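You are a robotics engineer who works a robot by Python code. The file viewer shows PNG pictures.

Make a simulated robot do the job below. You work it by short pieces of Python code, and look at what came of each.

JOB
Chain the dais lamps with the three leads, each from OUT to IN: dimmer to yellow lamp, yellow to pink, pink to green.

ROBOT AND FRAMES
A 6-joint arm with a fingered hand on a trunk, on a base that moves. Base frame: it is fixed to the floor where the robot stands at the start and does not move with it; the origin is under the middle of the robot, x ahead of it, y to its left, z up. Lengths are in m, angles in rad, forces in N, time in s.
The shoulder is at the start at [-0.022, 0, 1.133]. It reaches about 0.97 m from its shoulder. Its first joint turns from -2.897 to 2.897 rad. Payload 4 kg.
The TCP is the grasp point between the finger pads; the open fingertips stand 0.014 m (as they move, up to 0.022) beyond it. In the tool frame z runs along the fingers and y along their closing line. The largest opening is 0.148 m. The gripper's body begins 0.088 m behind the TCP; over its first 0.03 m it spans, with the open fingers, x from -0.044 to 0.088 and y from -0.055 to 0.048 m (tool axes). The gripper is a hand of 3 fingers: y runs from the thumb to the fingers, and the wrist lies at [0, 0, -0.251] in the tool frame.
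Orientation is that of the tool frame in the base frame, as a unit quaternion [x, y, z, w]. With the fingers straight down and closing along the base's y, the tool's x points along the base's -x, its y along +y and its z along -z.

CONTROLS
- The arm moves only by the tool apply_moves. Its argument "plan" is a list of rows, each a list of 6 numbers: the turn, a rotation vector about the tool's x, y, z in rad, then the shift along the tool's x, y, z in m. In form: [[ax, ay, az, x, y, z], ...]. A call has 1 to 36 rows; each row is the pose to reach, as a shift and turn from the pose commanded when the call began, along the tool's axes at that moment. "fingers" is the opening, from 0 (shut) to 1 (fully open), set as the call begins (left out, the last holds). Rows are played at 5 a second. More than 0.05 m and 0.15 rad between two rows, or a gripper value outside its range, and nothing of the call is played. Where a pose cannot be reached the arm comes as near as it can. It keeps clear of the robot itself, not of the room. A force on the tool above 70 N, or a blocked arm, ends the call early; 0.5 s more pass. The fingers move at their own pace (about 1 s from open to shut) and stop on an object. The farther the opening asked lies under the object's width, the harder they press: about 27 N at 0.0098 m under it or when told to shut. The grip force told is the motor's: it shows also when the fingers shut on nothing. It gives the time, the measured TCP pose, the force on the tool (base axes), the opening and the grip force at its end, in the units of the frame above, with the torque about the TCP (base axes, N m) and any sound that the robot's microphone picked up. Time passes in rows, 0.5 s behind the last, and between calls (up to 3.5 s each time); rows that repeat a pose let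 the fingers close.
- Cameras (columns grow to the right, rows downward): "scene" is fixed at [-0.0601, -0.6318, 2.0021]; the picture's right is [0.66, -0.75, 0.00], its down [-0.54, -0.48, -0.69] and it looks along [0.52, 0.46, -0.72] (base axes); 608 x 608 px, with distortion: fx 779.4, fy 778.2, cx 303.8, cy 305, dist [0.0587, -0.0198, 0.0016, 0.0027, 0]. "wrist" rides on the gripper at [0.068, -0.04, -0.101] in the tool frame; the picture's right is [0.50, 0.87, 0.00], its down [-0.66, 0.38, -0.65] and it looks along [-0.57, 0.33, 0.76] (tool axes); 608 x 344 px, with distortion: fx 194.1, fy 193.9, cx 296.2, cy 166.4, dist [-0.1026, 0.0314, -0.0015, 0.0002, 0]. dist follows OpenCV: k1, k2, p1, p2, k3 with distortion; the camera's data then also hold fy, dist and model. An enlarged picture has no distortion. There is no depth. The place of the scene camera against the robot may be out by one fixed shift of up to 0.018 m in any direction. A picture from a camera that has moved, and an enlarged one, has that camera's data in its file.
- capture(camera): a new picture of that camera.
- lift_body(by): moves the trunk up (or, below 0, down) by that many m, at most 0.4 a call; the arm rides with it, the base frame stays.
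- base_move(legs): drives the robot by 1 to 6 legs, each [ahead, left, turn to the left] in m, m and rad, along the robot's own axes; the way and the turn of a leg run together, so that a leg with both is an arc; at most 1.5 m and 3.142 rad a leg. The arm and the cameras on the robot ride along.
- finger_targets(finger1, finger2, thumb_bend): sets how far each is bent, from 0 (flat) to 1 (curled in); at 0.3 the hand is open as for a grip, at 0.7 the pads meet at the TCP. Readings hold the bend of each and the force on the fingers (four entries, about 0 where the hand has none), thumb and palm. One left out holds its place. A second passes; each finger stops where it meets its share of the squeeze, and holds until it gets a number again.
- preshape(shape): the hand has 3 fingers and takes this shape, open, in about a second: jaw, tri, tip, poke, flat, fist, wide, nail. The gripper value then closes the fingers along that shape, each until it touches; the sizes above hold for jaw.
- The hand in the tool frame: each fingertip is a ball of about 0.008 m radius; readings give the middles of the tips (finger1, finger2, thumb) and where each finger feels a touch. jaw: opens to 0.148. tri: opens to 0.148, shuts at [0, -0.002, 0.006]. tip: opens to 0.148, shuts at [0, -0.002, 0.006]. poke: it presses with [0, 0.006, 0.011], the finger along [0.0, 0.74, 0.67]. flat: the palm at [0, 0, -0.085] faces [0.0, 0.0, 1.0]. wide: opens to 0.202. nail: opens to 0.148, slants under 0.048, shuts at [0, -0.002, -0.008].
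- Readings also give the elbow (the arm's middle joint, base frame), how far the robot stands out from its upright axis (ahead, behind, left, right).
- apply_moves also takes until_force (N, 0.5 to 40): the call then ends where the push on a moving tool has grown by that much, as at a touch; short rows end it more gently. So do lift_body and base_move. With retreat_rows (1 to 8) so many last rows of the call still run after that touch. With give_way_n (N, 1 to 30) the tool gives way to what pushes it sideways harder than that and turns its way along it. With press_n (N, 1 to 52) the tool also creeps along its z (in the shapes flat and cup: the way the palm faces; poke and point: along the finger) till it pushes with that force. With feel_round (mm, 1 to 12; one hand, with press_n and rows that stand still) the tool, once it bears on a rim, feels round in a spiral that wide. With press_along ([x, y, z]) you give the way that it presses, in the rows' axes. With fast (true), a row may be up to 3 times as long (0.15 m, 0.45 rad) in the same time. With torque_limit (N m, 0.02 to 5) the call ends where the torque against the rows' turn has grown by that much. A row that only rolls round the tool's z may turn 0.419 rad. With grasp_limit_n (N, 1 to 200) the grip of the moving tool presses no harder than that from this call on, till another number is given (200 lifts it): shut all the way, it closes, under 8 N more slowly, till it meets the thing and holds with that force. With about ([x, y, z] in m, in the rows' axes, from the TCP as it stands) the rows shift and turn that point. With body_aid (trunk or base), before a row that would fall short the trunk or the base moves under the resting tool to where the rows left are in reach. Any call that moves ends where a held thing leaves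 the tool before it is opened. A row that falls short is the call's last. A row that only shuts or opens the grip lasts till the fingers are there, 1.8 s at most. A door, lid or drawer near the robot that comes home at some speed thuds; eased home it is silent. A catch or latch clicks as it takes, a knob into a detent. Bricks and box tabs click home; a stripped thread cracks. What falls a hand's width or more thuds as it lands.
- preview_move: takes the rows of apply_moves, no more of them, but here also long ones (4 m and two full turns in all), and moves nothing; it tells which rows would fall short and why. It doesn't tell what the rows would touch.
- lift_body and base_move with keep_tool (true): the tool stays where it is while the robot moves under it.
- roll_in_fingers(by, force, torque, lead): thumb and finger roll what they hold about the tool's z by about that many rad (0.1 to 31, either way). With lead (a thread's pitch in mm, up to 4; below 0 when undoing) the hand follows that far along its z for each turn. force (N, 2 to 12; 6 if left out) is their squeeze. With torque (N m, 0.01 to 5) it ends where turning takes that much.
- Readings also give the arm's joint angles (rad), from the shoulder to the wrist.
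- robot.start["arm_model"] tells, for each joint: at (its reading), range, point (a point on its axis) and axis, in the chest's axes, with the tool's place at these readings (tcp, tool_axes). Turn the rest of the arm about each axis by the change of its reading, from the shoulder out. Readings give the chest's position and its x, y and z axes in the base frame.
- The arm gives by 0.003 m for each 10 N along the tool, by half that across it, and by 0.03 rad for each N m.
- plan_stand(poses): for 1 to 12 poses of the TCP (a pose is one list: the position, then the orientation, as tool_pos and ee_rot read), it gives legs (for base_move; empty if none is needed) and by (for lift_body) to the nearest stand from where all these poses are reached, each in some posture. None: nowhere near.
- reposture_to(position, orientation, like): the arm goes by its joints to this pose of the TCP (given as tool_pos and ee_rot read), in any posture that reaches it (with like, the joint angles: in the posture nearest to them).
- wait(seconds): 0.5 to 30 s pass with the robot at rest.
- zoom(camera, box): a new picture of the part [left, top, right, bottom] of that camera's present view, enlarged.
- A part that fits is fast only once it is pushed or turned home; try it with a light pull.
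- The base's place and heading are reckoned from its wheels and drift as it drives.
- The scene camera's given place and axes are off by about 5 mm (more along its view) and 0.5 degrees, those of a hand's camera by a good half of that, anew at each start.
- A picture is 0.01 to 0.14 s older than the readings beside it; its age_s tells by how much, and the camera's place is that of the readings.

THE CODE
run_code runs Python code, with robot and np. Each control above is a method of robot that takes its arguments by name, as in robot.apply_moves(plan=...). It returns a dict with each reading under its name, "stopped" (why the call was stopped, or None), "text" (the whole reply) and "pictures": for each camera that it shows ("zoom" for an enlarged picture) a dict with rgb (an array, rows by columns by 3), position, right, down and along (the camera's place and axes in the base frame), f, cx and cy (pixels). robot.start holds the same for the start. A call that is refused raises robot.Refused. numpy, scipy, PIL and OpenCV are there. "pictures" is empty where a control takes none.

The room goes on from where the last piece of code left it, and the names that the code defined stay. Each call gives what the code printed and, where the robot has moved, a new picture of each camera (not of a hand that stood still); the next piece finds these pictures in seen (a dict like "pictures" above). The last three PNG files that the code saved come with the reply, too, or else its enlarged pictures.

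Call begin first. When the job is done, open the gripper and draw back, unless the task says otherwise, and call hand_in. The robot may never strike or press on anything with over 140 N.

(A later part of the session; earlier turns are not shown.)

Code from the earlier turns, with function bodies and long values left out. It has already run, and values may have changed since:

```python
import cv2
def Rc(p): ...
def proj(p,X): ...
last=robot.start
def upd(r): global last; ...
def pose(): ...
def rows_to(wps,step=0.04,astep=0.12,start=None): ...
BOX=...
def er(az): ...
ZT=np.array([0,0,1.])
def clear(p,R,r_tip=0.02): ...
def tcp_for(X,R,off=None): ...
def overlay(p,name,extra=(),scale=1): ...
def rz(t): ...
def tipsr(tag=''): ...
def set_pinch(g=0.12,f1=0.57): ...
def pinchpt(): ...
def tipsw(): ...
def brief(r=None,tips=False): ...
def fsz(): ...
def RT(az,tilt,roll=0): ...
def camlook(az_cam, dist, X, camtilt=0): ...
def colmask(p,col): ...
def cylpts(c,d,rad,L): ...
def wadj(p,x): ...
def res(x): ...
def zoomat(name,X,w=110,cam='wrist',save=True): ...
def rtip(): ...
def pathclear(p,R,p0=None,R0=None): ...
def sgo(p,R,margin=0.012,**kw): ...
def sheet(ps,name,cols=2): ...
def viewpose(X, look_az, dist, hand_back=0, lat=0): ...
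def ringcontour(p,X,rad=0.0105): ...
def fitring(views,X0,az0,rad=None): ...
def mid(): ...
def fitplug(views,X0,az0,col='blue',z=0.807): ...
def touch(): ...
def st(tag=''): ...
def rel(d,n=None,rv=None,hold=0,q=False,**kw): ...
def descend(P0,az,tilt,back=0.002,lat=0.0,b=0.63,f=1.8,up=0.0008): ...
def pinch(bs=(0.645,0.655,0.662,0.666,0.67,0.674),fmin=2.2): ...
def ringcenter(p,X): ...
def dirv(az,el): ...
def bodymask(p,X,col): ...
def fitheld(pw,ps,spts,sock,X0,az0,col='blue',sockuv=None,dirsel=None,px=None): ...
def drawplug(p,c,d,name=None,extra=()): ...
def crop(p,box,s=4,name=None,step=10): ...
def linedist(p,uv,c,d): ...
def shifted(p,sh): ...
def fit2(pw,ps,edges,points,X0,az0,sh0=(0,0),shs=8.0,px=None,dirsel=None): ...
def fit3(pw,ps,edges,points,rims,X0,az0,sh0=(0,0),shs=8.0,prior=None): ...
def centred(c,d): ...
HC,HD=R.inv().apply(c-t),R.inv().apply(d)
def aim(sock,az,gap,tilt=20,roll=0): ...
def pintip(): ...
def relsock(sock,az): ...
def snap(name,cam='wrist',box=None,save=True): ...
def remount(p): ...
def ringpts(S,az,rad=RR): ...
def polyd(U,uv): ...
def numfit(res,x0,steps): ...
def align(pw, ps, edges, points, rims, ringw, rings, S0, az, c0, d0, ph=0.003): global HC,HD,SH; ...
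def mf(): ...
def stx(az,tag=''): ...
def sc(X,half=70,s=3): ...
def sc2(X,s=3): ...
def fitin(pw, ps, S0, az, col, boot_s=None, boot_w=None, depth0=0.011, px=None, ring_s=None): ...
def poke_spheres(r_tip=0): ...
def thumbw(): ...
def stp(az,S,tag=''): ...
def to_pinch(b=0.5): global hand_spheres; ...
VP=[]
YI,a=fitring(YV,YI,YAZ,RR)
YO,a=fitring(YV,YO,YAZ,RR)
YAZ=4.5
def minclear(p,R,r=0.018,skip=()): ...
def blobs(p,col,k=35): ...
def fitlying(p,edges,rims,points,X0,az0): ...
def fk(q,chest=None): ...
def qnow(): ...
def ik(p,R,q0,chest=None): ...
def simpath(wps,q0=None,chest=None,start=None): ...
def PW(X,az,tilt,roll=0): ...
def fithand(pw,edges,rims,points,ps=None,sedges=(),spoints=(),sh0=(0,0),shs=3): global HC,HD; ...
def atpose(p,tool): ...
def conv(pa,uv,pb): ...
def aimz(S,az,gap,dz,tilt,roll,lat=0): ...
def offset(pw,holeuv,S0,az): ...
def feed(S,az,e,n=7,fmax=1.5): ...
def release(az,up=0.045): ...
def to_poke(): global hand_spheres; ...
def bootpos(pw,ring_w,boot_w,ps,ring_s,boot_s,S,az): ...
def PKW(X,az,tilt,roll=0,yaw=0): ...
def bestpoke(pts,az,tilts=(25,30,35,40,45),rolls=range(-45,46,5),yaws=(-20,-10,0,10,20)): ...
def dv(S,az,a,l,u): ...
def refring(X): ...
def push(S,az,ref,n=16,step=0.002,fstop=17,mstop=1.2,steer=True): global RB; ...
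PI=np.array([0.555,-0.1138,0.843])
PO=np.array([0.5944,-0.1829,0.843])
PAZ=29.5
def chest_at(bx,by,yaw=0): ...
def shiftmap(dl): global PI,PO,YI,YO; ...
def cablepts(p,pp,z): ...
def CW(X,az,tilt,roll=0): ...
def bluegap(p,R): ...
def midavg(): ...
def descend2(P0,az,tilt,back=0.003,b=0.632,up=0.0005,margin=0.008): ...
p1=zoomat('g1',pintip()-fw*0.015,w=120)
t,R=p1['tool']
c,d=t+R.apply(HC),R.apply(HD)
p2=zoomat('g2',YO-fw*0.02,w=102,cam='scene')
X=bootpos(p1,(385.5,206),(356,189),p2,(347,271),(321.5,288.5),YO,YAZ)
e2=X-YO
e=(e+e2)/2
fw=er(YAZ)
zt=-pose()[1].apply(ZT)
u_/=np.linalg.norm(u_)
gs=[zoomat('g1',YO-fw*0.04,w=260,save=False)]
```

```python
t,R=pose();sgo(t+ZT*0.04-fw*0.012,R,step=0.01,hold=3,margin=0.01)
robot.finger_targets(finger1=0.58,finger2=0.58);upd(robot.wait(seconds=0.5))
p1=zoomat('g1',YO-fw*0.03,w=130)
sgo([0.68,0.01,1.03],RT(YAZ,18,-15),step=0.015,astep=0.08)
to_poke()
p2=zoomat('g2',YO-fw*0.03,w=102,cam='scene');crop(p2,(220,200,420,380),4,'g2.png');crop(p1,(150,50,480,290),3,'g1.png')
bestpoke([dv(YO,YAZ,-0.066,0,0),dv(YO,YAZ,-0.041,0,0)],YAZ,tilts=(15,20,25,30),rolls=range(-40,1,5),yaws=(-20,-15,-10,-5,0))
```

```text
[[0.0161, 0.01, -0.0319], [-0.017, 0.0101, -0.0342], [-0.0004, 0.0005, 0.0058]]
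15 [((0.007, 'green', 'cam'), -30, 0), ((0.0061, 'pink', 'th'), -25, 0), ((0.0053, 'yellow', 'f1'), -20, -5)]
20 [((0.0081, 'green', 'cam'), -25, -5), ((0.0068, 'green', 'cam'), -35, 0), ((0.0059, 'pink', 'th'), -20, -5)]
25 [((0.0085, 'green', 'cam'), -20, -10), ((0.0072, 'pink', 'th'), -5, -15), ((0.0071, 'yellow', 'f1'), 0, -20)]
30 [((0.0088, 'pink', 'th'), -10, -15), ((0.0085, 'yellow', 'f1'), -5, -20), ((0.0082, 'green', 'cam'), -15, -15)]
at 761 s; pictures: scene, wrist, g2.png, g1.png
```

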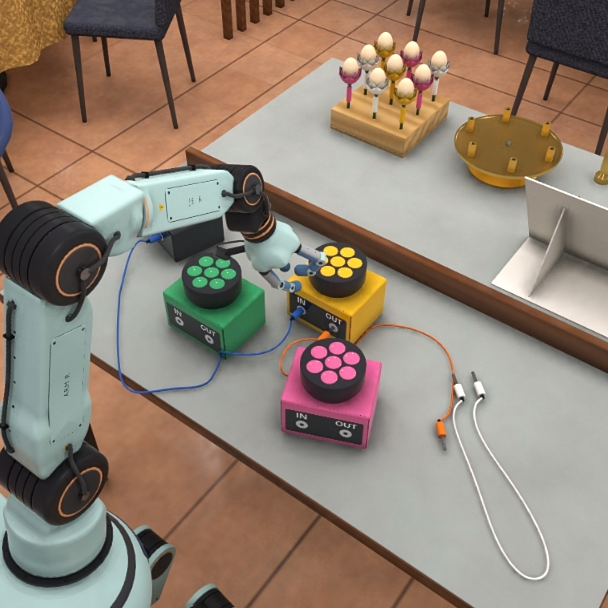

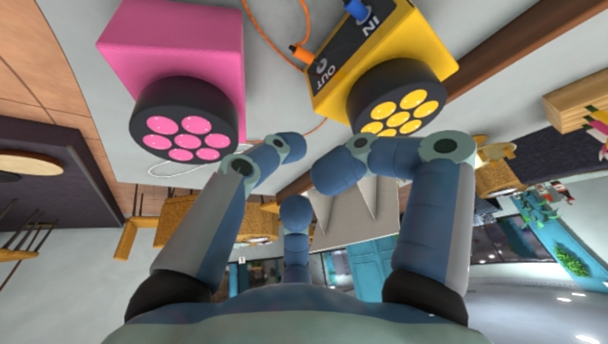

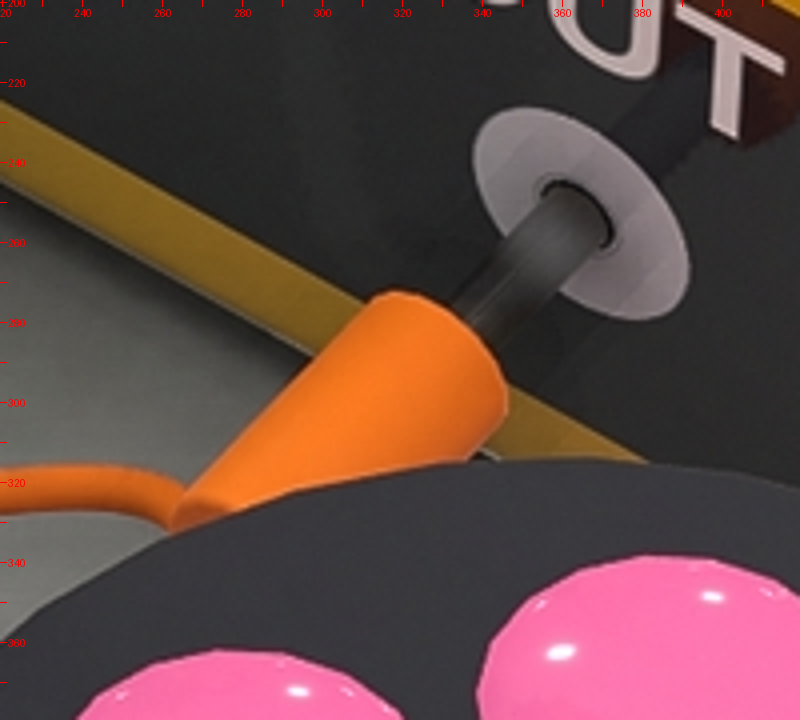

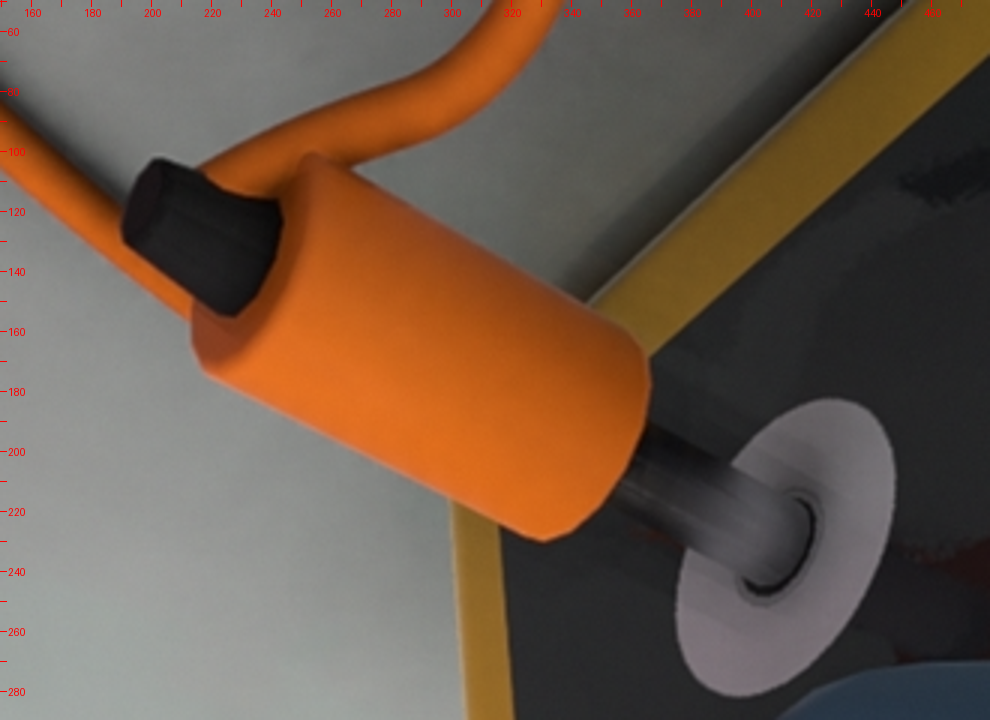

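```python
BE=bootpos(p1,(411,232),(197,116),p2,(365,253),(265.5,352),YO,YAZ)
lb,ub=(BE-YO)@er(YAZ+90),(BE-YO)[2]
TY=(23,-23,-7)
wps=[PKW(dv(YO,YAZ,-0.072,0.004,0.11),YAZ,*TY),PKW(dv(YO,YAZ,-0.068,0.0,0.025),YAZ,*TY),PKW(dv(YO,YAZ,-0.067,lb*0.5,-0.001),YAZ,*TY),PKW(dv(YO,YAZ,-0.041,0,0),YAZ,*TY)]
simpath(wps);print([bluegap(*w) for w in wps])
sgo(*wps[0],step=0.015,astep=0.06);sgo(*wps[1],step=0.008,until_force=5,hold=2,margin=0.006);stp(YAZ,YO)
if not last['stopped']:
    sgo(*wps[2],step=0.003,until_force=3,hold=4,margin=0.005);stp(YAZ,YO)
p1=zoomat('g1',BE+fw*0.015,w=130);p2=zoomat('g2',BE+fw*0.015,w=102,cam='scene');
```

```text
boot-socket [-55.9   0.9  -0.9] miss [0.0003 0.0003]
[ 0.699 -0.003  0.959] q [-0.14  0.09  1.95 -0.77  0.7   0.65] min|q5| 0.70 err 0.000 margin 0.62 j3 clear (1, None)
[ 0.703 -0.006  0.874] q [-0.13  0.24  2.02 -1.    0.55  0.93] min|q5| 0.55 err 0.000 margin 0.55 j3 clear (0.0078, 'pink', 'th', np.float64(1.0))
[ 0.704 -0.006  0.848] q [-0.13  0.29  2.03 -1.1   0.52  1.03] min|q5| 0.52 err 0.000 margin 0.54 j3 clear (0.0078, 'pink', 'th', np.float64(0.08))
[ 0.73  -0.004  0.849] q [-0.12  0.34  1.94 -1.03  0.54  0.95] min|q5| 0.54 err 0.000 margin 0.63 j3 clear (0.0083, 'green', 'cam', np.float64(0.08))
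[(np.float64(0.1183), 'blueplug', ''), (np.float64(0.0402), 'blueplug', ''), (np.float64(0.0167), 'blueplug', ''), (np.float64(0.0172), 'blueplug', '')]
 F [0.5 0.1 0.1] thumb-sock [-68.3  -0.4  26.2] tip [-0.0004, 0.0005, 0.0058] ff 0.0   []
 F [-0.2  0.  -0.2] thumb-sock [-67.2   0.6  -0.3] tip [-0.0004, 0.0005, 0.0058] ff 0.1   []
at 770 s; pictures: scene, wrist, g1.png, g2.png
```

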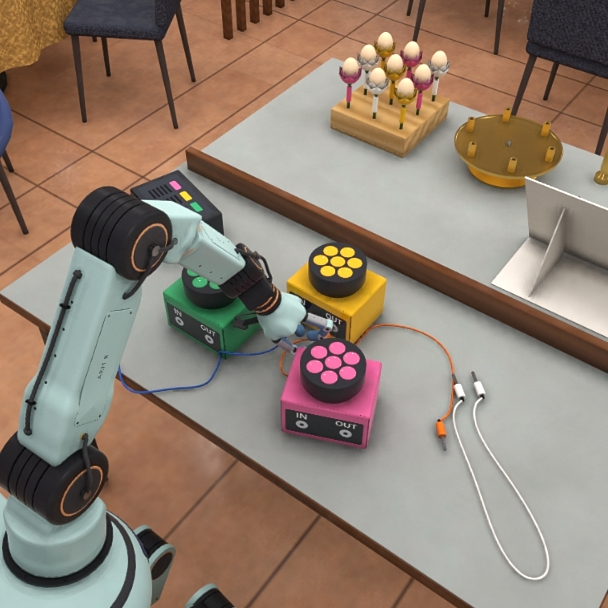

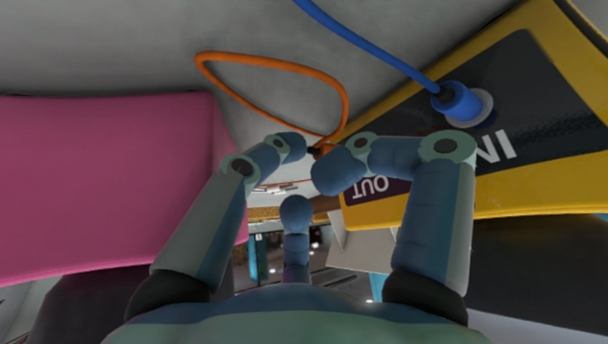

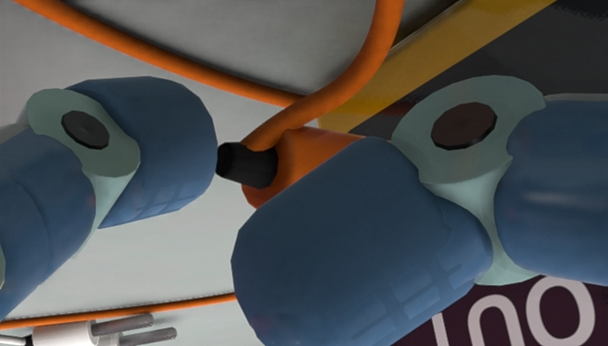

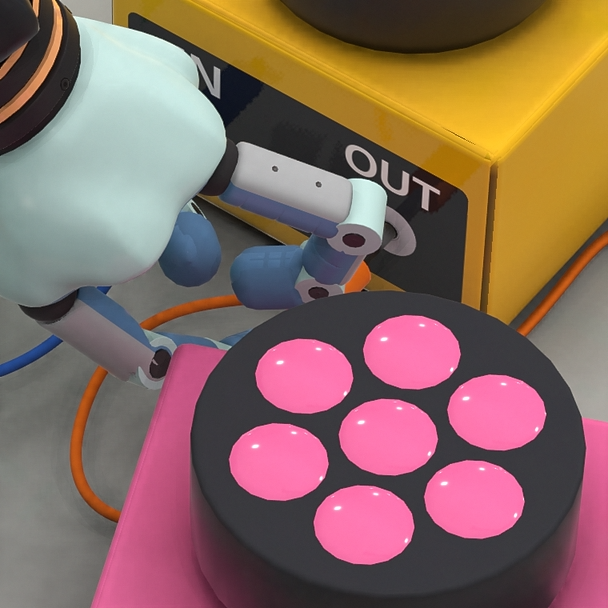

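```python
def lamptop(k):
    B=BOX[k];return np.r_[np.array(B['c'])+er(B['az'])[:2]*B['d']/2,0.95]
def push2(S,az,refpt,steps,fstop=16,mstop=1.0,half=45):
    f=er(az);u,v=proj(snap('r','scene',save=False),refpt);RB=[round(u-51),round(v-51),round(u+51),round(v+51)]
    def gray():
        p=snap('r','scene',RB,save=False);return p,np.asarray(p['rgb']).astype(np.float32).mean(2)
    p0,g0=gray();u,v=proj(p0,refpt).round().astype(int);T=g0[v-half:v+half,u-half:u+half]
    for i,s in enumerate(steps):
        rel(f*s,n=2,hold=4,q=True,until_force=12);p,g=gray();M=cv2.matchTemplate(g[v-half-25:v+half+25,u-half-25:u+half+25],T,cv2.TM_CCOEFF_NORMED)
        iy,ix=np.unravel_index(M.argmax(),M.shape);mv=np.hypot(ix-25,iy-25)/2.3;stp(az,S,'%d moved %.1f (%.2f)'%(i,mv,M.max()))
        e=thumbw()-S;F=-mf()@f
        if F>fstop or last['stopped'] or mv>mstop: break
        if e@f>-0.0435 and F>13 and i>0 and Fprev<F: print('home?');break
        Fprev=F
push2(YO,YAZ,lamptop('yellow'),[0.0025]*11+[0.0012]*3)
zoomat('g1',YO-fw*0.035,w=130);
```

```text
0 moved 0.0 (1.00) F [ 0.  -0.1 -0.4] thumb-sock [-62.8   0.1   1. ] tip [-0.0004, 0.0005, 0.0058] ff 0.0   []
1 moved 0.0 (1.00) F [-1.   0.1  0.3] thumb-sock [-62.2   0.4   1.4] tip [-0.0004, 0.0005, 0.0058] ff 0.8 [-, -, [0.0011, 0.0051, 0.0092]]  []
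2 moved 0.0 (1.00) F [-3.4 -0.   0.2] thumb-sock [-58.9  -0.7   1.7] tip [-0.0004, 0.0005, 0.0058] ff 2.6 [-, -, [0.0009, 0.005, 0.0078]]  []
3 moved 0.0 (1.00) F [-6.5  0.2  0.9] thumb-sock [-59.6  -0.7  -0.7] tip [0.0002, -0.0006, 0.0053] ff 5.7 [-, -, [0.0007, 0.005, 0.0081]]  []
4 moved 0.0 (1.00) F [-3.7 -0.6  0.7] thumb-sock [-54.    0.9  -0.9] tip [0.0006, 0.0009, 0.0053] ff 3.0 [-, -, [0.001, 0.0066, 0.0084]]  []
5 moved 0.0 (1.00) F [-4.6  0.1  0.8] thumb-sock [-51.4  -1.1  -1.1] tip [-0.0001, 0.0007, 0.007] ff 4.6 [-, -, [0.0013, 0.0049, 0.0074]]  []
6 moved 0.0 (1.00) F [-8.7 -0.   2. ] thumb-sock [-52.7   0.1  -1.4] tip [0.0004, -0.0016, 0.006] ff 8.0 [-, -, [0.0018, 0.0036, 0.0077]]  []
7 moved 0.0 (1.00) F [-11.5   0.6   1.8] thumb-sock [-51.9   0.2   0.6] tip [0.0004, -0.0016, 0.006] ff 10.7 [-, -, [0.0011, 0.0041, 0.0082]]  []
8 moved 0.0 (1.00) F [-13.2  -0.3   1.1] thumb-sock [-46.4  -0.5  -0.1] tip [-0.0001, 0.0009, 0.0056] ff 8.7 [-, -, [0.0013, 0.0063, 0.0066]]  []
9 moved 0.0 (1.00) F [-10.5  -0.6   1. ] thumb-sock [-45.1   1.1   0.4] tip [-0.0013, 0.0006, 0.006] ff 8.6 [-, -, [0.0011, 0.0058, 0.0082]]  []
10 moved 0.0 (1.00) F [-10.    0.2   0.9] thumb-sock [-42.5  -0.8  -0.2] tip [0.0004, 0.0001, 0.0061] ff 9.6 [-, -, [0.0008, 0.0055, 0.0074]]  []
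11 moved 0.0 (1.00) F [-11.9   0.3   1.8] thumb-sock [-42.6  -0.8  -2. ] tip [0.0004, 0.0001, 0.0061] ff 10.5 [-, -, [0.0014, 0.0042, 0.0075]]  []
12 moved 0.0 (1.00) F [-10.2  -0.3   1.3] thumb-sock [-38.8   0.1  -0.5] tip [0.0004, 0.0001, 0.0061] ff 9.6 [-, -, [0.0009, 0.0052, 0.0084]]  []
13 moved 0.0 (1.00) F [-13.2   0.5   1.7] thumb-sock [-39.8  -1.8  -1.5] tip [-0.0005, -0.0004, 0.0074] ff 12.4 [-, -, [0.001, 0.0044, 0.0082]]  []
home?
at 790 s; pictures: scene, wrist, g1.png
```

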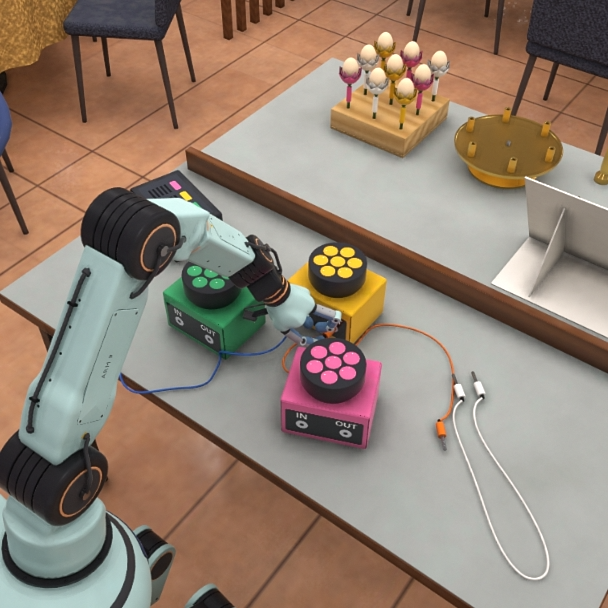

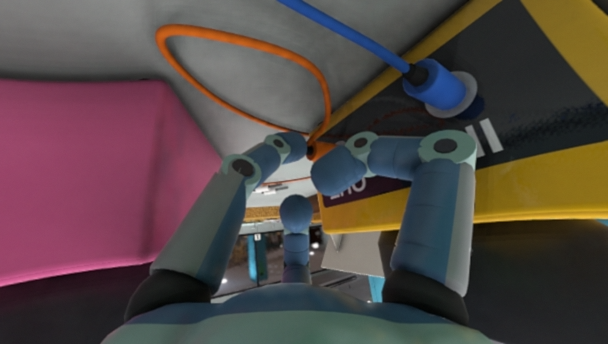

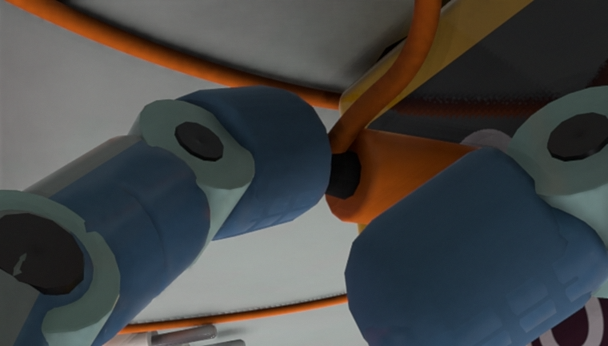

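```python
import inspect
print(pose())
```

```text
(array([ 0.7313, -0.0052,  0.8476]), Rotation.from_matrix(array([[ 0.0397,  0.9281,  0.3703],
                            [ 0.9204,  0.1104, -0.3751],
                            [-0.389 ,  0.3557, -0.8498]])))
at 790 s; pictures: none, as the robot has not moved
```

```python
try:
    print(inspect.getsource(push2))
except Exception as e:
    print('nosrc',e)
r=robot.wait(seconds=0.5); upd(r) if 'upd' in globals() else None
print(r['text'][:1500])
print(YO, YI, PI, PO, YAZ, PAZ)
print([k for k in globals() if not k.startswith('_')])
```

```text
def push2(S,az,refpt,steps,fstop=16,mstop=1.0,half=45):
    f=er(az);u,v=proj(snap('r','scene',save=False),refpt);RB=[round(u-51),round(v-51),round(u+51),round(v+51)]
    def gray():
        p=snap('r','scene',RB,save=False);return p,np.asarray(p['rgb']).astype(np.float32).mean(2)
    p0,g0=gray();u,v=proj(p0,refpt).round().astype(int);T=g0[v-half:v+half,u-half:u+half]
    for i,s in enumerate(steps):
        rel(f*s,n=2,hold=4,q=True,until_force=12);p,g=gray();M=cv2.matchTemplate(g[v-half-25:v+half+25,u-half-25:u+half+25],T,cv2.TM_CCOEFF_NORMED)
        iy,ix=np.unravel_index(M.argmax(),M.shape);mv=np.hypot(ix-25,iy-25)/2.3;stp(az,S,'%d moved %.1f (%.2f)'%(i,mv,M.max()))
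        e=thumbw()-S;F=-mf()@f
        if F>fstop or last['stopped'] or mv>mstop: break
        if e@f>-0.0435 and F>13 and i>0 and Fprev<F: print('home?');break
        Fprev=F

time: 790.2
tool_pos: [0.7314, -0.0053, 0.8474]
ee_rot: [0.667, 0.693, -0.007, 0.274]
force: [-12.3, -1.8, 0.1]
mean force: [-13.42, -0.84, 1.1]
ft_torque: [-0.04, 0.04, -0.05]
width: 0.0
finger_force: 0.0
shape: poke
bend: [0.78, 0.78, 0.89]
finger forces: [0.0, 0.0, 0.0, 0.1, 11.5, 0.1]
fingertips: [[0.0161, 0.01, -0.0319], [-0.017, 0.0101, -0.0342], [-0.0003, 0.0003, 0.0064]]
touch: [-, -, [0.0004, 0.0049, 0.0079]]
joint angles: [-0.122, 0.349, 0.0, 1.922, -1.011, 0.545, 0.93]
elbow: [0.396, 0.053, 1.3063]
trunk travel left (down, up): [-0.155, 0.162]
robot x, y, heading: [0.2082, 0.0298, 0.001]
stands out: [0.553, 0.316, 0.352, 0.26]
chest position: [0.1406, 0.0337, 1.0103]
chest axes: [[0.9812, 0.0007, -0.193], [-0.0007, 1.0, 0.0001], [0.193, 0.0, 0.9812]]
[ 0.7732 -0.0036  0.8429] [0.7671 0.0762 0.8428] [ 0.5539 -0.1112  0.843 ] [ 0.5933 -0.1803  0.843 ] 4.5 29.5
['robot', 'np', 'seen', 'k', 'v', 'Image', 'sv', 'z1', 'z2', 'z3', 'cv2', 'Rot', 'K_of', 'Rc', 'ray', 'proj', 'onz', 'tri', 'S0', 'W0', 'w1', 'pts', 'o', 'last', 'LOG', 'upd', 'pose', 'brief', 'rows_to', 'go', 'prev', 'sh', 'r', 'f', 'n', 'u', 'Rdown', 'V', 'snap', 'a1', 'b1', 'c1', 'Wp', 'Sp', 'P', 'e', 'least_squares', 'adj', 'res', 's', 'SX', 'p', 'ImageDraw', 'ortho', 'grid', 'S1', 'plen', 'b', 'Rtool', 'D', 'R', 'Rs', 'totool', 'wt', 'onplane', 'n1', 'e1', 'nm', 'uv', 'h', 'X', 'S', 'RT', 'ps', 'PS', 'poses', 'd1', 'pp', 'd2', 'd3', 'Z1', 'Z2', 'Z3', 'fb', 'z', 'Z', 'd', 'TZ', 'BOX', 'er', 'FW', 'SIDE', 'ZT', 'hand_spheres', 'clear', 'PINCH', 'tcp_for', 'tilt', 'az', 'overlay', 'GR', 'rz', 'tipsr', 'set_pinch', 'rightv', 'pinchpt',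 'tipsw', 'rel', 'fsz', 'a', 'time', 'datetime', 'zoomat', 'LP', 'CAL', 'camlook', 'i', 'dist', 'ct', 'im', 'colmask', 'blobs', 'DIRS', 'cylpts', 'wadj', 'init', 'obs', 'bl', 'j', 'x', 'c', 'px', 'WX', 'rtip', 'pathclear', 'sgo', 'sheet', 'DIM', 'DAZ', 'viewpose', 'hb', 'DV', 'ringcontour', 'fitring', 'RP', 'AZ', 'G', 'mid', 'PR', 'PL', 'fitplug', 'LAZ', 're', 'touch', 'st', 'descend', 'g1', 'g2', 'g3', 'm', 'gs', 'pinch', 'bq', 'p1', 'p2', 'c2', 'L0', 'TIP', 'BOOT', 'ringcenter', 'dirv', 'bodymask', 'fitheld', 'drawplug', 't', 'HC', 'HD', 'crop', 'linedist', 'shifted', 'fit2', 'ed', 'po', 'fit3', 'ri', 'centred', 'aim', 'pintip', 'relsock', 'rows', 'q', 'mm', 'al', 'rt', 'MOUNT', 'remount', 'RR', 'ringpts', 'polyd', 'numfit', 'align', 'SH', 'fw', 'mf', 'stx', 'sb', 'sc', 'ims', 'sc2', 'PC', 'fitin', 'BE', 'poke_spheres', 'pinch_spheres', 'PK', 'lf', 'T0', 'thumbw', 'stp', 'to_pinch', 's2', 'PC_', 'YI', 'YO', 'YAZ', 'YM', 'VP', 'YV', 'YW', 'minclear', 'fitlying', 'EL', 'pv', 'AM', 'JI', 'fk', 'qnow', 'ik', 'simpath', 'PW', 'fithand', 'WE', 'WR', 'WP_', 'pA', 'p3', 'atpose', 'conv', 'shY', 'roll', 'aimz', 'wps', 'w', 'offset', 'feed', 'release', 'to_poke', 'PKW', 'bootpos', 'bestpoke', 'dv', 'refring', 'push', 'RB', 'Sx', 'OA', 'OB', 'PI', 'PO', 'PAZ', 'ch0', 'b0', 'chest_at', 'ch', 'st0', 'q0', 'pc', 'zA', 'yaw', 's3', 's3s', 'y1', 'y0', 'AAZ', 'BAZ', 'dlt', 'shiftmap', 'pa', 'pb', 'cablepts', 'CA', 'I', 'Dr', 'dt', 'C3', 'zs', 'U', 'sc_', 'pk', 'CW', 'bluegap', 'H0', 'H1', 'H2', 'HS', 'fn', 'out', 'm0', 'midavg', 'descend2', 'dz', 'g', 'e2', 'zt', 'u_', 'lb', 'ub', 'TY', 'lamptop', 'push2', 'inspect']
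at 790 s; pictures: scene, wrist
```

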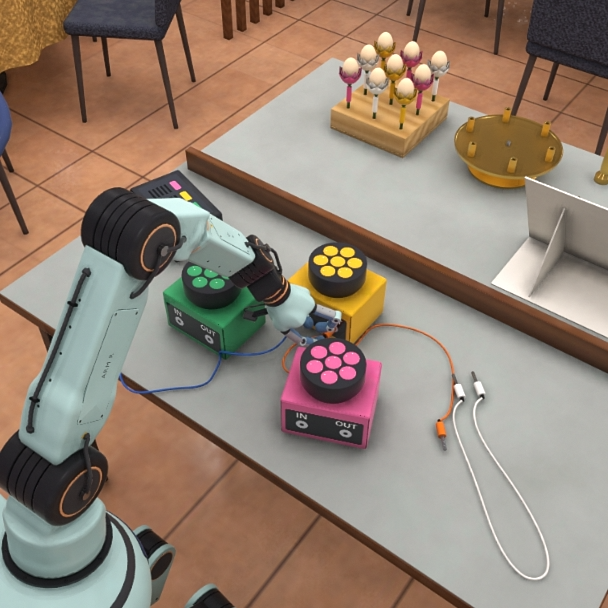

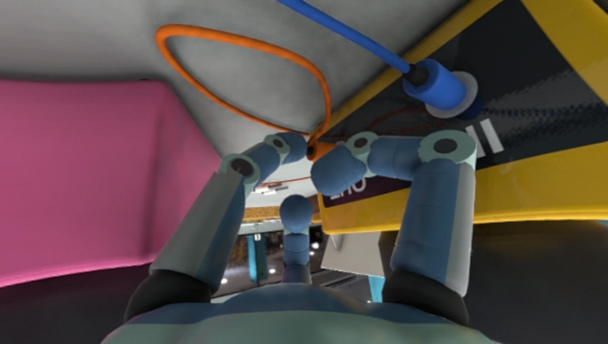

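```python
fw=er(YAZ)
stp(YAZ,YO,'before')
push2(YO,YAZ,lamptop('yellow'),[0.0008])
rel(-fw*0.016,n=5,hold=1,q=True);stp(YAZ,YO,'back')
print(clear(*pose()))
p=zoomat('a',YO-fw*0.015,w=140)
```

```text
before F [-13.4   0.2   1.1] thumb-sock [-39.4  -1.3  -0.7] tip [-0.0003, 0.0003, 0.0064] ff 11.5 [-, -, [0.0004, 0.0049, 0.0079]]  []
0 moved 0.0 (1.00) F [-13.4  -0.6   1.6] thumb-sock [-39.7   0.1  -0.7] tip [0.0008, -0.0004, 0.0058] ff 13.3 [-, -, [0.0001, 0.0035, 0.0076]]  []
back F [ 0.1 -0.   0.1] thumb-sock [-48.4   0.4  -1.3] tip [0.0006, 0.0009, 0.0061] ff 0.0   []
{'table': (0.0322, 'th'), 'green': (0.0092, 'cam'), 'yellow': (0.02, 'f1'), 'pink': (0.0156, 'th')}
at 793 s; pictures: scene, wrist, a.png
```

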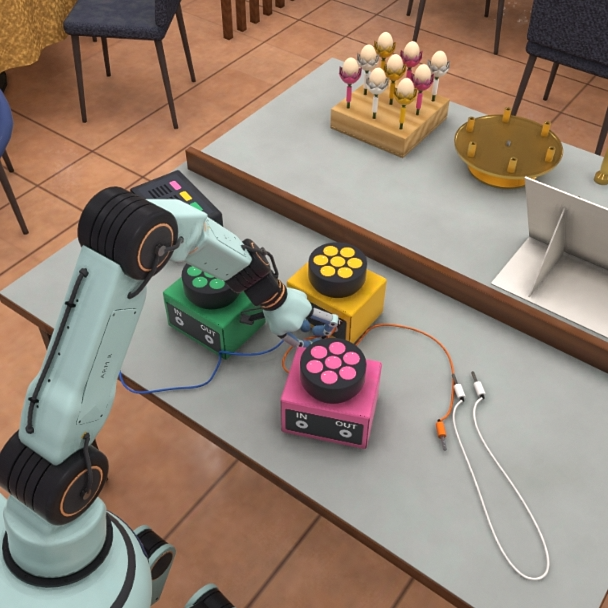

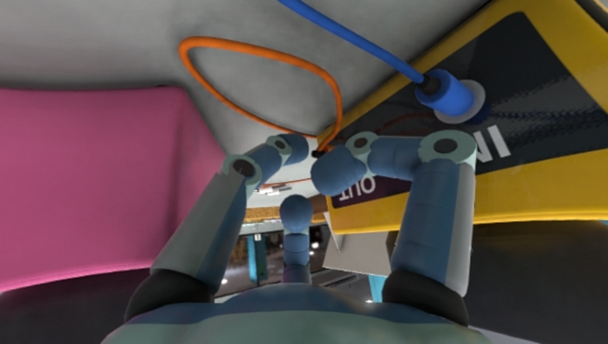

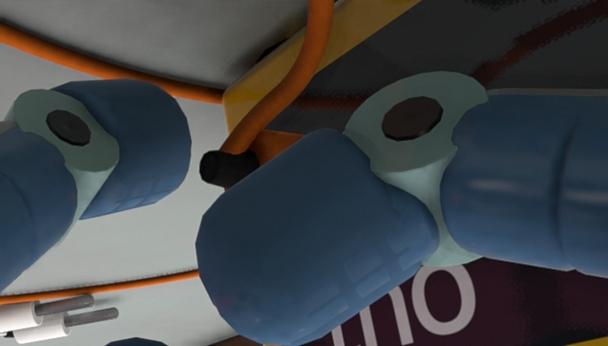

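```python
rel(ZT*0.03+fw*0.002,n=6,hold=2,q=True,until_force=5);print(clear(*pose()))
p1=zoomat('a',YO-fw*0.015,w=120,save=False)
rel(ZT*0.03,n=5,hold=2,q=True,until_force=5);print(clear(*pose()))
p2=zoomat('b',YO-fw*0.015,w=120,save=False)
rel(ZT*0.04,n=5,hold=2,q=True,until_force=5);print(clear(*pose()))
p3=zoomat('c',YO-fw*0.015,w=100,save=False)
p4=zoomat('d',YI-fw*0.015,w=100,save=False)
sheet([p1,p2,p3,p4],'g.png')
ps=zoomat('s',YO-fw*0.015,w=102,cam='scene')
```

```text
{'green': (0.0173, 'cam'), 'yellow': (0.0199, 'f1'), 'pink': (0.0178, 'th')}
{'green': (0.0344, 'cam'), 'yellow': (0.0335, 'f1'), 'pink': (0.0281, 'th')}
{'yellow': (0.037, 'f1')}
at 799 s; pictures: scene, wrist, g.png, s.png
```

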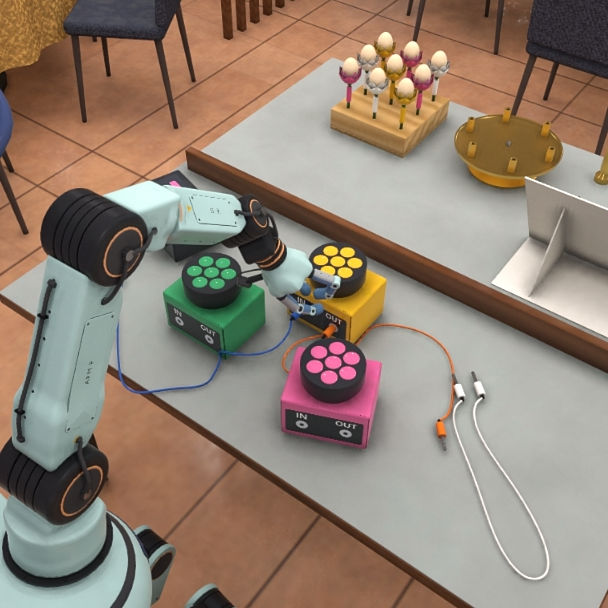

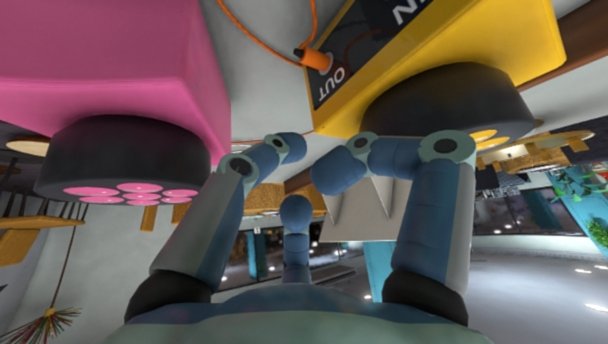

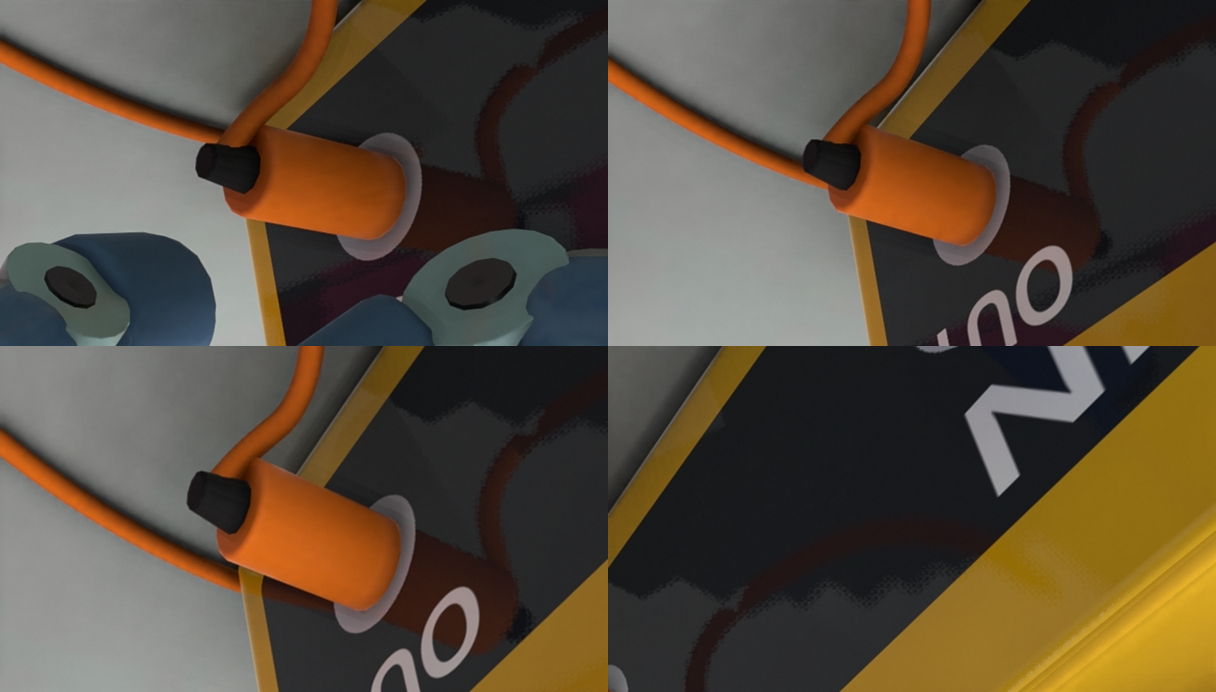

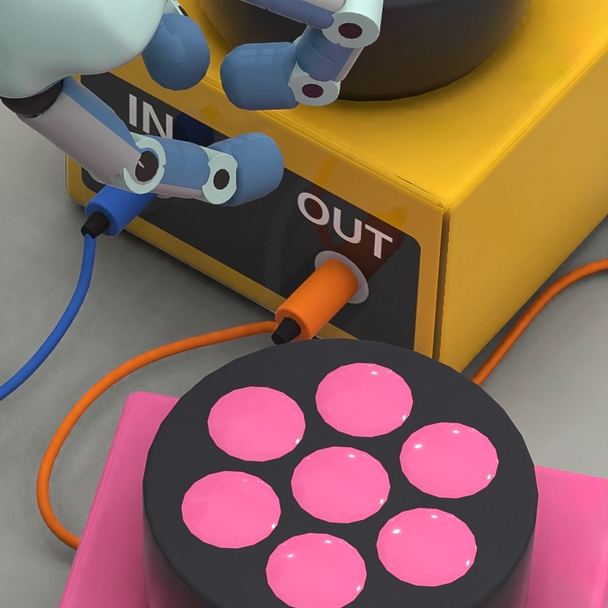

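```python
t,R=pose();sgo(np.r_[t[:2],1.03],R,step=0.02,hold=1)
to_pinch()
print(VP if 'VP' in globals() else None)
for la,dist,hb in[(29,0.16,0),(10,0.16,0),(50,0.16,0),(29,0.16,15),(29,0.16,-10),(29,0.2,0)]:
    p,R=viewpose(PI,la,dist,hb);cam=p+R.apply([0.068,-0.04,-0.101]);print(la,dist,hb,p.round(3),'cam',cam.round(3),clear(p,R,0.045))
    simpath([(np.r_[p[:2],1.03],R),(p,R)])
```

```text
pinch shape [0.5, 0.5, 1.0] [(0.0446, 0.0063), (0.0451, 0.0054), (-0.0291, -0.0389)] [0.0, 0.1, 0.1, 0.0, 0.1, 0.0] w 0.0444 gf 0.0
[(array([0.706 , 0.0301, 0.9745]), Rotation.from_matrix(array([[-0.8769,  0.4056,  0.2578],
                            [ 0.4252,  0.9048,  0.0226],
                            [-0.2241,  0.1294, -0.9659]]))), (array([0.7105, 0.0593, 0.9964]), Rotation.from_matrix(array([[-0.6304,  0.7589,  0.1632],
                            [ 0.7615,  0.6454, -0.0594],
                            [-0.1504,  0.0868, -0.9848]]))), (array([ 0.7103, -0.0008,  1.0047]), Rotation.from_matrix(array([[-0.9886, -0.0066,  0.1504],
                            [ 0.0066,  0.9962,  0.0868],
                            [-0.1504,  0.0868, -0.9848]])))]
29 0.16 0 [ 0.565 -0.104  0.888] cam [ 0.497 -0.143  0.989] {'pink': (-0.0271, 'f2')}
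[ 0.565 -0.104  1.03 ] q [ 0.39 -0.06  1.82  0.08  1.2  -1.97] min|q5| 0.79 err 0.000 margin 0.74 j3 clear (1, None)
[ 0.565 -0.104  0.888] q [ 0.37  0.11  2.05  0.1   0.8  -1.98] min|q5| 0.80 err 0.000 margin 0.52 j3 clear (-0.0271, 'pink', 'f2', np.float64(1.0))
10 0.16 0 [ 0.567 -0.108  0.888] cam [ 0.489 -0.123  0.989] {'pink': (-0.0454, 'f2')}
[ 0.567 -0.108  1.03 ] q [ 0.4  -0.05  1.82  0.08  1.2  -1.65] min|q5| 0.81 err 0.000 margin 0.75 j3 clear (1, None)
[ 0.567 -0.108  0.888] q [ 0.38  0.12  2.04  0.1   0.8  -1.66] min|q5| 0.80 err 0.000 margin 0.52 j3 clear (-0.0454, 'pink', 'f2', np.float64(1.0))
50 0.16 0 [ 0.562 -0.101  0.888] cam [ 0.512 -0.162  0.989] {'pink': (-0.025, 'f2')}
[ 0.562 -0.101  1.03 ] q [ 0.39 -0.07  1.84  0.08  1.2  -2.33] min|q5| 0.76 err 0.000 margin 0.67 j6 clear (1, None)
[ 0.562 -0.101  0.888] q [ 0.36  0.1   2.06  0.1   0.8  -2.34] min|q5| 0.80 err 0.000 margin 0.50 j3 clear (-0.0249, 'pink', 'f2', np.float64(1.0))
29 0.16 15 [ 0.555 -0.11   0.89 ] cam [ 0.465 -0.16   0.967] {'pink': (-0.0195, 'f2')}
[ 0.555 -0.11   1.03 ] q [ 0.58 -0.16  1.98  0.39  1.06 -2.29] min|q5| 0.66 err 0.000 margin 0.58 j3 clear (1, None)
[ 0.555 -0.11   0.89 ] q [ 0.54  0.03  2.21  0.54  0.66 -2.49] min|q5| 0.66 err 0.000 margin 0.36 j3 clear (-0.0196, 'pink', 'f2', np.float64(1.0))
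29 0.16 -10 [ 0.572 -0.101  0.885] cam [ 0.52  -0.13   0.998] {'pink': (-0.0378, 'f2')}
[ 0.572 -0.101  1.03 ] q [ 0.29  0.03  1.71 -0.07  1.34 -1.82] min|q5| 0.83 err 0.000 margin 0.67 j5 clear (1, None)
[ 0.572 -0.101  0.885] q [ 0.27  0.19  1.94 -0.09  0.95 -1.77] min|q5| 0.95 err 0.000 margin 0.63 j3 clear (-0.0378, 'pink', 'f2', np.float64(1.0))
29 0.2 0 [ 0.551 -0.112  0.924] cam [ 0.482 -0.151  1.025] {'pink': (-0.0193, 'f2')}
[ 0.551 -0.112  1.03 ] q [ 0.43 -0.09  1.86  0.09  1.19 -2.01] min|q5| 0.78 err 0.000 margin 0.71 j3 clear (1, None)
[ 0.551 -0.112  0.924] q [ 0.41  0.03  2.04  0.1   0.89 -2.02] min|q5| 0.89 err 0.000 margin 0.52 j3 clear (-0.0193, 'pink', 'f2', np.float64(1.0))
at 806 s; pictures: scene, wrist
```

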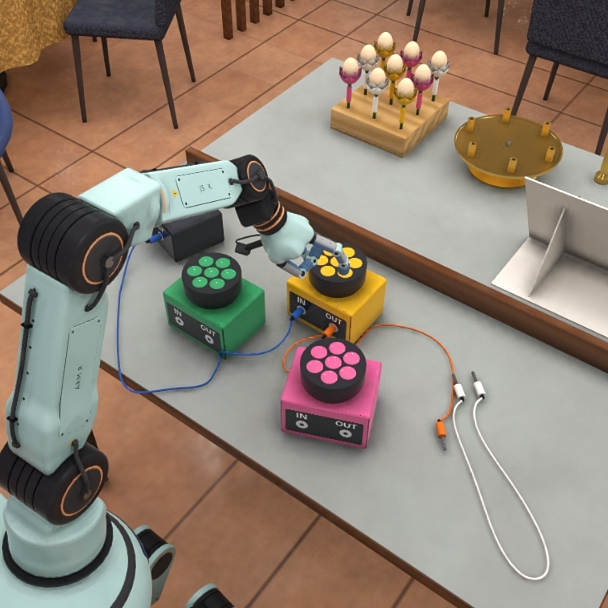

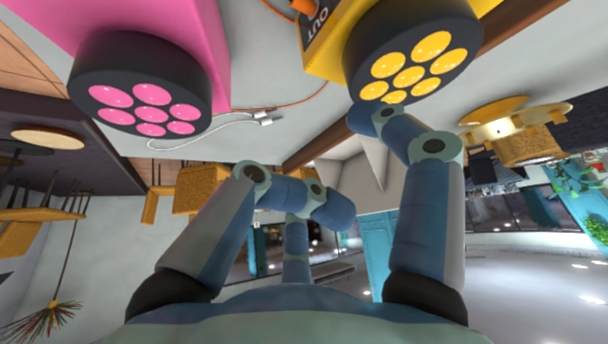

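```python
PM=(PI+PO)/2
for la,dist,hb in[(29,0.26,15),(5,0.26,15),(55,0.26,15),(29,0.24,25),(29,0.28,10),(70,0.24,20),(-10,0.24,20)]:
    p,R=viewpose(PM,la,dist,hb);cam=p+R.apply([0.068,-0.04,-0.101]);print(la,dist,hb,p.round(3),'cam',cam.round(3),clear(p,R,0.045))
    simpath([(np.r_[p[:2],1.03],R),(p,R)])
```

```text
29 0.26 15 [ 0.519 -0.176  0.967] cam [ 0.43  -0.226  1.044] {'pink': (0.0268, 'f2')}
[ 0.519 -0.176  1.03 ] q [ 0.8  -0.12  1.96  0.44  1.12 -2.52] min|q5| 0.64 err 0.000 margin 0.48 j6 clear (1, None)
[ 0.519 -0.176  0.967] q [ 0.78 -0.05  2.08  0.48  0.95 -2.59] min|q5| 0.95 err 0.000 margin 0.41 j6 clear (0.0268, 'pink', 'f2', np.float64(1.0))
5 0.26 15 [ 0.512 -0.151  0.967] cam [ 0.41  -0.16   1.044] {'pink': (0.0259, 'f2')}
[ 0.512 -0.151  1.03 ] q [ 0.72 -0.24  2.09  0.37  0.99 -2.01] min|q5| 0.68 err 0.000 margin 0.48 j3 clear (1, None)
[ 0.512 -0.151  0.967] q [ 0.69 -0.17  2.21  0.43  0.8  -2.08] min|q5| 0.80 err 0.000 margin 0.36 j3 clear (0.0259, 'pink', 'f2', np.float64(1.0))
55 0.26 15 [ 0.538 -0.196  0.967] cam [ 0.479 -0.281  1.044] {'pink': (0.0257, 'f2')}
[ 0.538 -0.196  1.03 ] q [ 0.81  0.03  1.79  0.42  1.27 -2.95] min|q5| 0.61 err 0.000 margin 0.05 j6 clear (1, None)
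[ 0.538 -0.196  0.967] q [ 0.79  0.09  1.9   0.45  1.1  -3.01] min|q5| 1.10 err 0.000 margin -0.01 j6 clear (0.0257, 'pink', 'f2', np.float64(1.0))
29 0.24 25 [ 0.514 -0.178  0.941] cam [ 0.415 -0.234  1.   ] {'pink': (0.0273, 'f2')}
[ 0.514 -0.178  1.03 ] q [ 0.93 -0.12  2.04  0.66  1.13 -2.76] min|q5| 0.54 err 0.000 margin 0.24 j6 clear (1, None)
[ 0.514 -0.178  0.941] q [ 0.89 -0.01  2.19  0.77  0.91 -2.93] min|q5| 0.91 err 0.000 margin 0.07 j6 clear (0.0272, 'pink', 'f2', np.float64(1.0))
29 0.28 10 [ 0.519 -0.176  0.989] cam [ 0.436 -0.222  1.074] {'pink': (0.0392, 'f2')}
[ 0.519 -0.176  1.03 ] q [ 0.74 -0.11  1.93  0.33  1.14 -2.42] min|q5| 0.69 err 0.000 margin 0.59 j6 clear (1, None)
[ 0.519 -0.176  0.989] q [ 0.73 -0.07  2.01  0.35  1.02 -2.45] min|q5| 1.02 err 0.000 margin 0.55 j3 clear (0.0392, 'pink', 'f2', np.float64(1.0))
70 0.24 20 [ 0.553 -0.201  0.947] cam [ 0.517 -0.303  1.015] {'pink': (0.0148, 'f2')}
[ 0.553 -0.201  1.03 ] q [ 0.82  0.13  1.67  0.46  1.4  -3.21] min|q5| 0.56 err 0.000 margin -0.21 j6 clear (1, None)
[ 0.553 -0.201  0.947] q [ 0.79  0.21  1.81  0.49  1.19 -3.29] min|q5| 1.19 err 0.000 margin -0.29 j6 clear (0.0148, 'pink', 'f2', np.float64(1.0))
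-10 0.24 20 [ 0.516 -0.135  0.947] cam [ 0.409 -0.117  1.015] {'pink': (0.0151, 'f2')}
[ 0.516 -0.135  1.03 ] q [ 0.65 -0.33  2.18  0.36  0.84 -1.69] min|q5| 0.66 err 0.000 margin 0.38 j3 clear (1, None)
[ 0.516 -0.135  0.947] q [ 0.61 -0.22  2.34  0.46  0.58 -1.81] min|q5| 0.58 err 0.000 margin 0.22 j3 clear (0.015, 'pink', 'f2', np.float64(1.0))
at 806 s; pictures: none, as the robot has not moved
```

```python
PV={'I':[],'O':[]};ims=[]
for i,(la,dist,hb) in enumerate([(-5,0.26,17),(25,0.245,22),(48,0.26,12)]):
    p,R=viewpose(PM,la,dist,hb)
    if i==0: sgo(np.r_[p[:2],1.03],R,step=0.03,astep=0.1)
    sgo(p,R,step=0.02,astep=0.08,hold=3)
    for k,S in(('I',PI),('O',PO)):
        q=zoomat('v',S,w=100,save=False);PV[k].append(q);ims.append(q)
sheet(ims,'g.png')
```

```text
Traceback (most recent call last):
  File "code131", line 4, in <module>
    if i==0: sgo(np.r_[p[:2],1.03],R,step=0.03,astep=0.1)
             ~~~^^^^^^^^^^^^^^^^^^^^^^^^^^^^^^^^^^^^^^^^^
  File "code32", line 26, in sgo
    if not pv.startswith('every row'): raise Exception(pv)
                                       ^^^^^^^^^^^^^^^^^^^
Exception: would fall short: row 4 (row 4: the arm would meet the robot's body; short by 0.02 m and 0.07 rad; the last pose is in reach with the trunk moved by 0.05 m; with body_aid the robot looks for a place from which the rows are in reach)
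fingertips at the last pose, as now bent (base frame): [[0.49, -0.099, 1.018], [0.551, -0.144, 1.037], [0.511, -0.115, 1.071]]
at 806 s; pictures: scene, wrist
```

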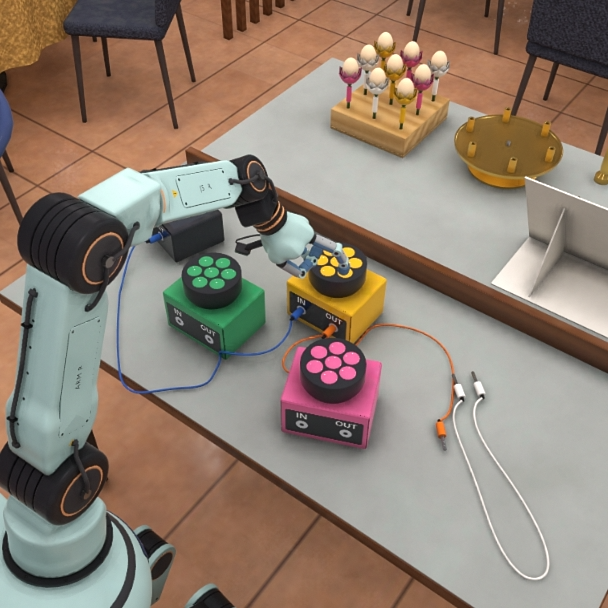

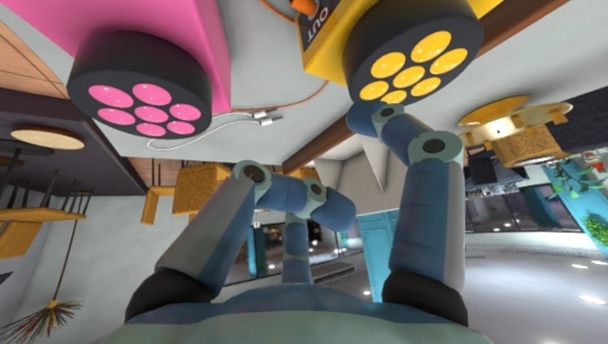

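```python
def pvw(wps,tag=''):
    rows=rows_to(wps,0.1,0.3);print(tag,len(rows),robot.preview_move(plan=rows[:36])['text'].split('\n')[0][:260])
for la,dist,hb in[(5,0.26,10),(15,0.26,12),(25,0.245,22),(29,0.26,15),(48,0.26,12)]:
    p,R=viewpose(PM,la,dist,hb);pvw([(np.r_[p[:2],1.03],R),(p,R)],(la,dist,hb))
for tl in(15,20,25):
    p,R=aimz(PI,PAZ,0.015,0,tl,0);pvw([(np.r_[p[:2],0.98],R),(p,R)],('feed',tl,p.round(3)))
    simpath([(np.r_[p[:2],0.98],R),(p,R)])
for tl in(25,30,35):
    p,R=PKW(dv(PI,PAZ,-0.067,0,-0.001),PAZ,tl);pvw([(np.r_[p[:2],0.98],R),(p,R)],('poke',tl,p.round(3)))
```

```text
(5, 0.26, 10) 5 every row is in reach
(15, 0.26, 12) 6 every row is in reach
(25, 0.245, 22) 6 every row is in reach
(29, 0.26, 15) 7 every row is in reach
(48, 0.26, 12) 8 every row is in reach
('feed', 15, array([ 0.491, -0.147,  0.85 ])) 5 every row is in reach
[ 0.491 -0.147  0.98 ] q [ 0.82 -0.17  2.19  0.55  0.98 -1.64] min|q5| 0.65 err 0.000 margin 0.37 j3 clear (0.0355, 'pink', 'f2', np.float64(0.83))
[ 0.491 -0.147  0.85 ] q [ 0.76  0.08  2.36  0.81  0.62 -1.95] min|q5| 0.62 err 0.000 margin 0.21 j3 clear (1, None)
('feed', 20, array([ 0.491, -0.147,  0.85 ])) 5 every row is in reach
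[ 0.491 -0.147  0.98 ] q [ 0.82 -0.17  2.19  0.55  0.98 -1.64] min|q5| 0.65 err 0.000 margin 0.37 j3 clear (0.0354, 'pink', 'f2', np.float64(0.83))
[ 0.491 -0.147  0.85 ] q [ 0.76  0.08  2.36  0.81  0.62 -1.95] min|q5| 0.62 err 0.000 margin 0.21 j3 clear (1, None)
('feed', 25, array([ 0.491, -0.147,  0.85 ])) 5 every row is in reach
[ 0.491 -0.147  0.98 ] q [ 0.82 -0.17  2.19  0.55  0.98 -1.64] min|q5| 0.65 err 0.000 margin 0.37 j3 clear (0.0354, 'pink', 'f2', np.float64(0.83))
[ 0.491 -0.147  0.85 ] q [ 0.76  0.08  2.36  0.81  0.62 -1.95] min|q5| 0.62 err 0.000 margin 0.21 j3 clear (1, None)
('poke', 25, array([ 0.494, -0.145,  0.848])) 5 every row is in reach
('poke', 30, array([ 0.493, -0.146,  0.848])) 5 every row is in reach
('poke', 35, array([ 0.493, -0.146,  0.848])) 5 would fall short: row 3, 4 (row 3: the arm would meet the robot's body; short by 0.071 m and 0.192 rad; another posture of the arm reaches the last pose; with body_aid the robot looks for a place from which the rows are in reach)
at 806 s; pictures: scene, wrist
```

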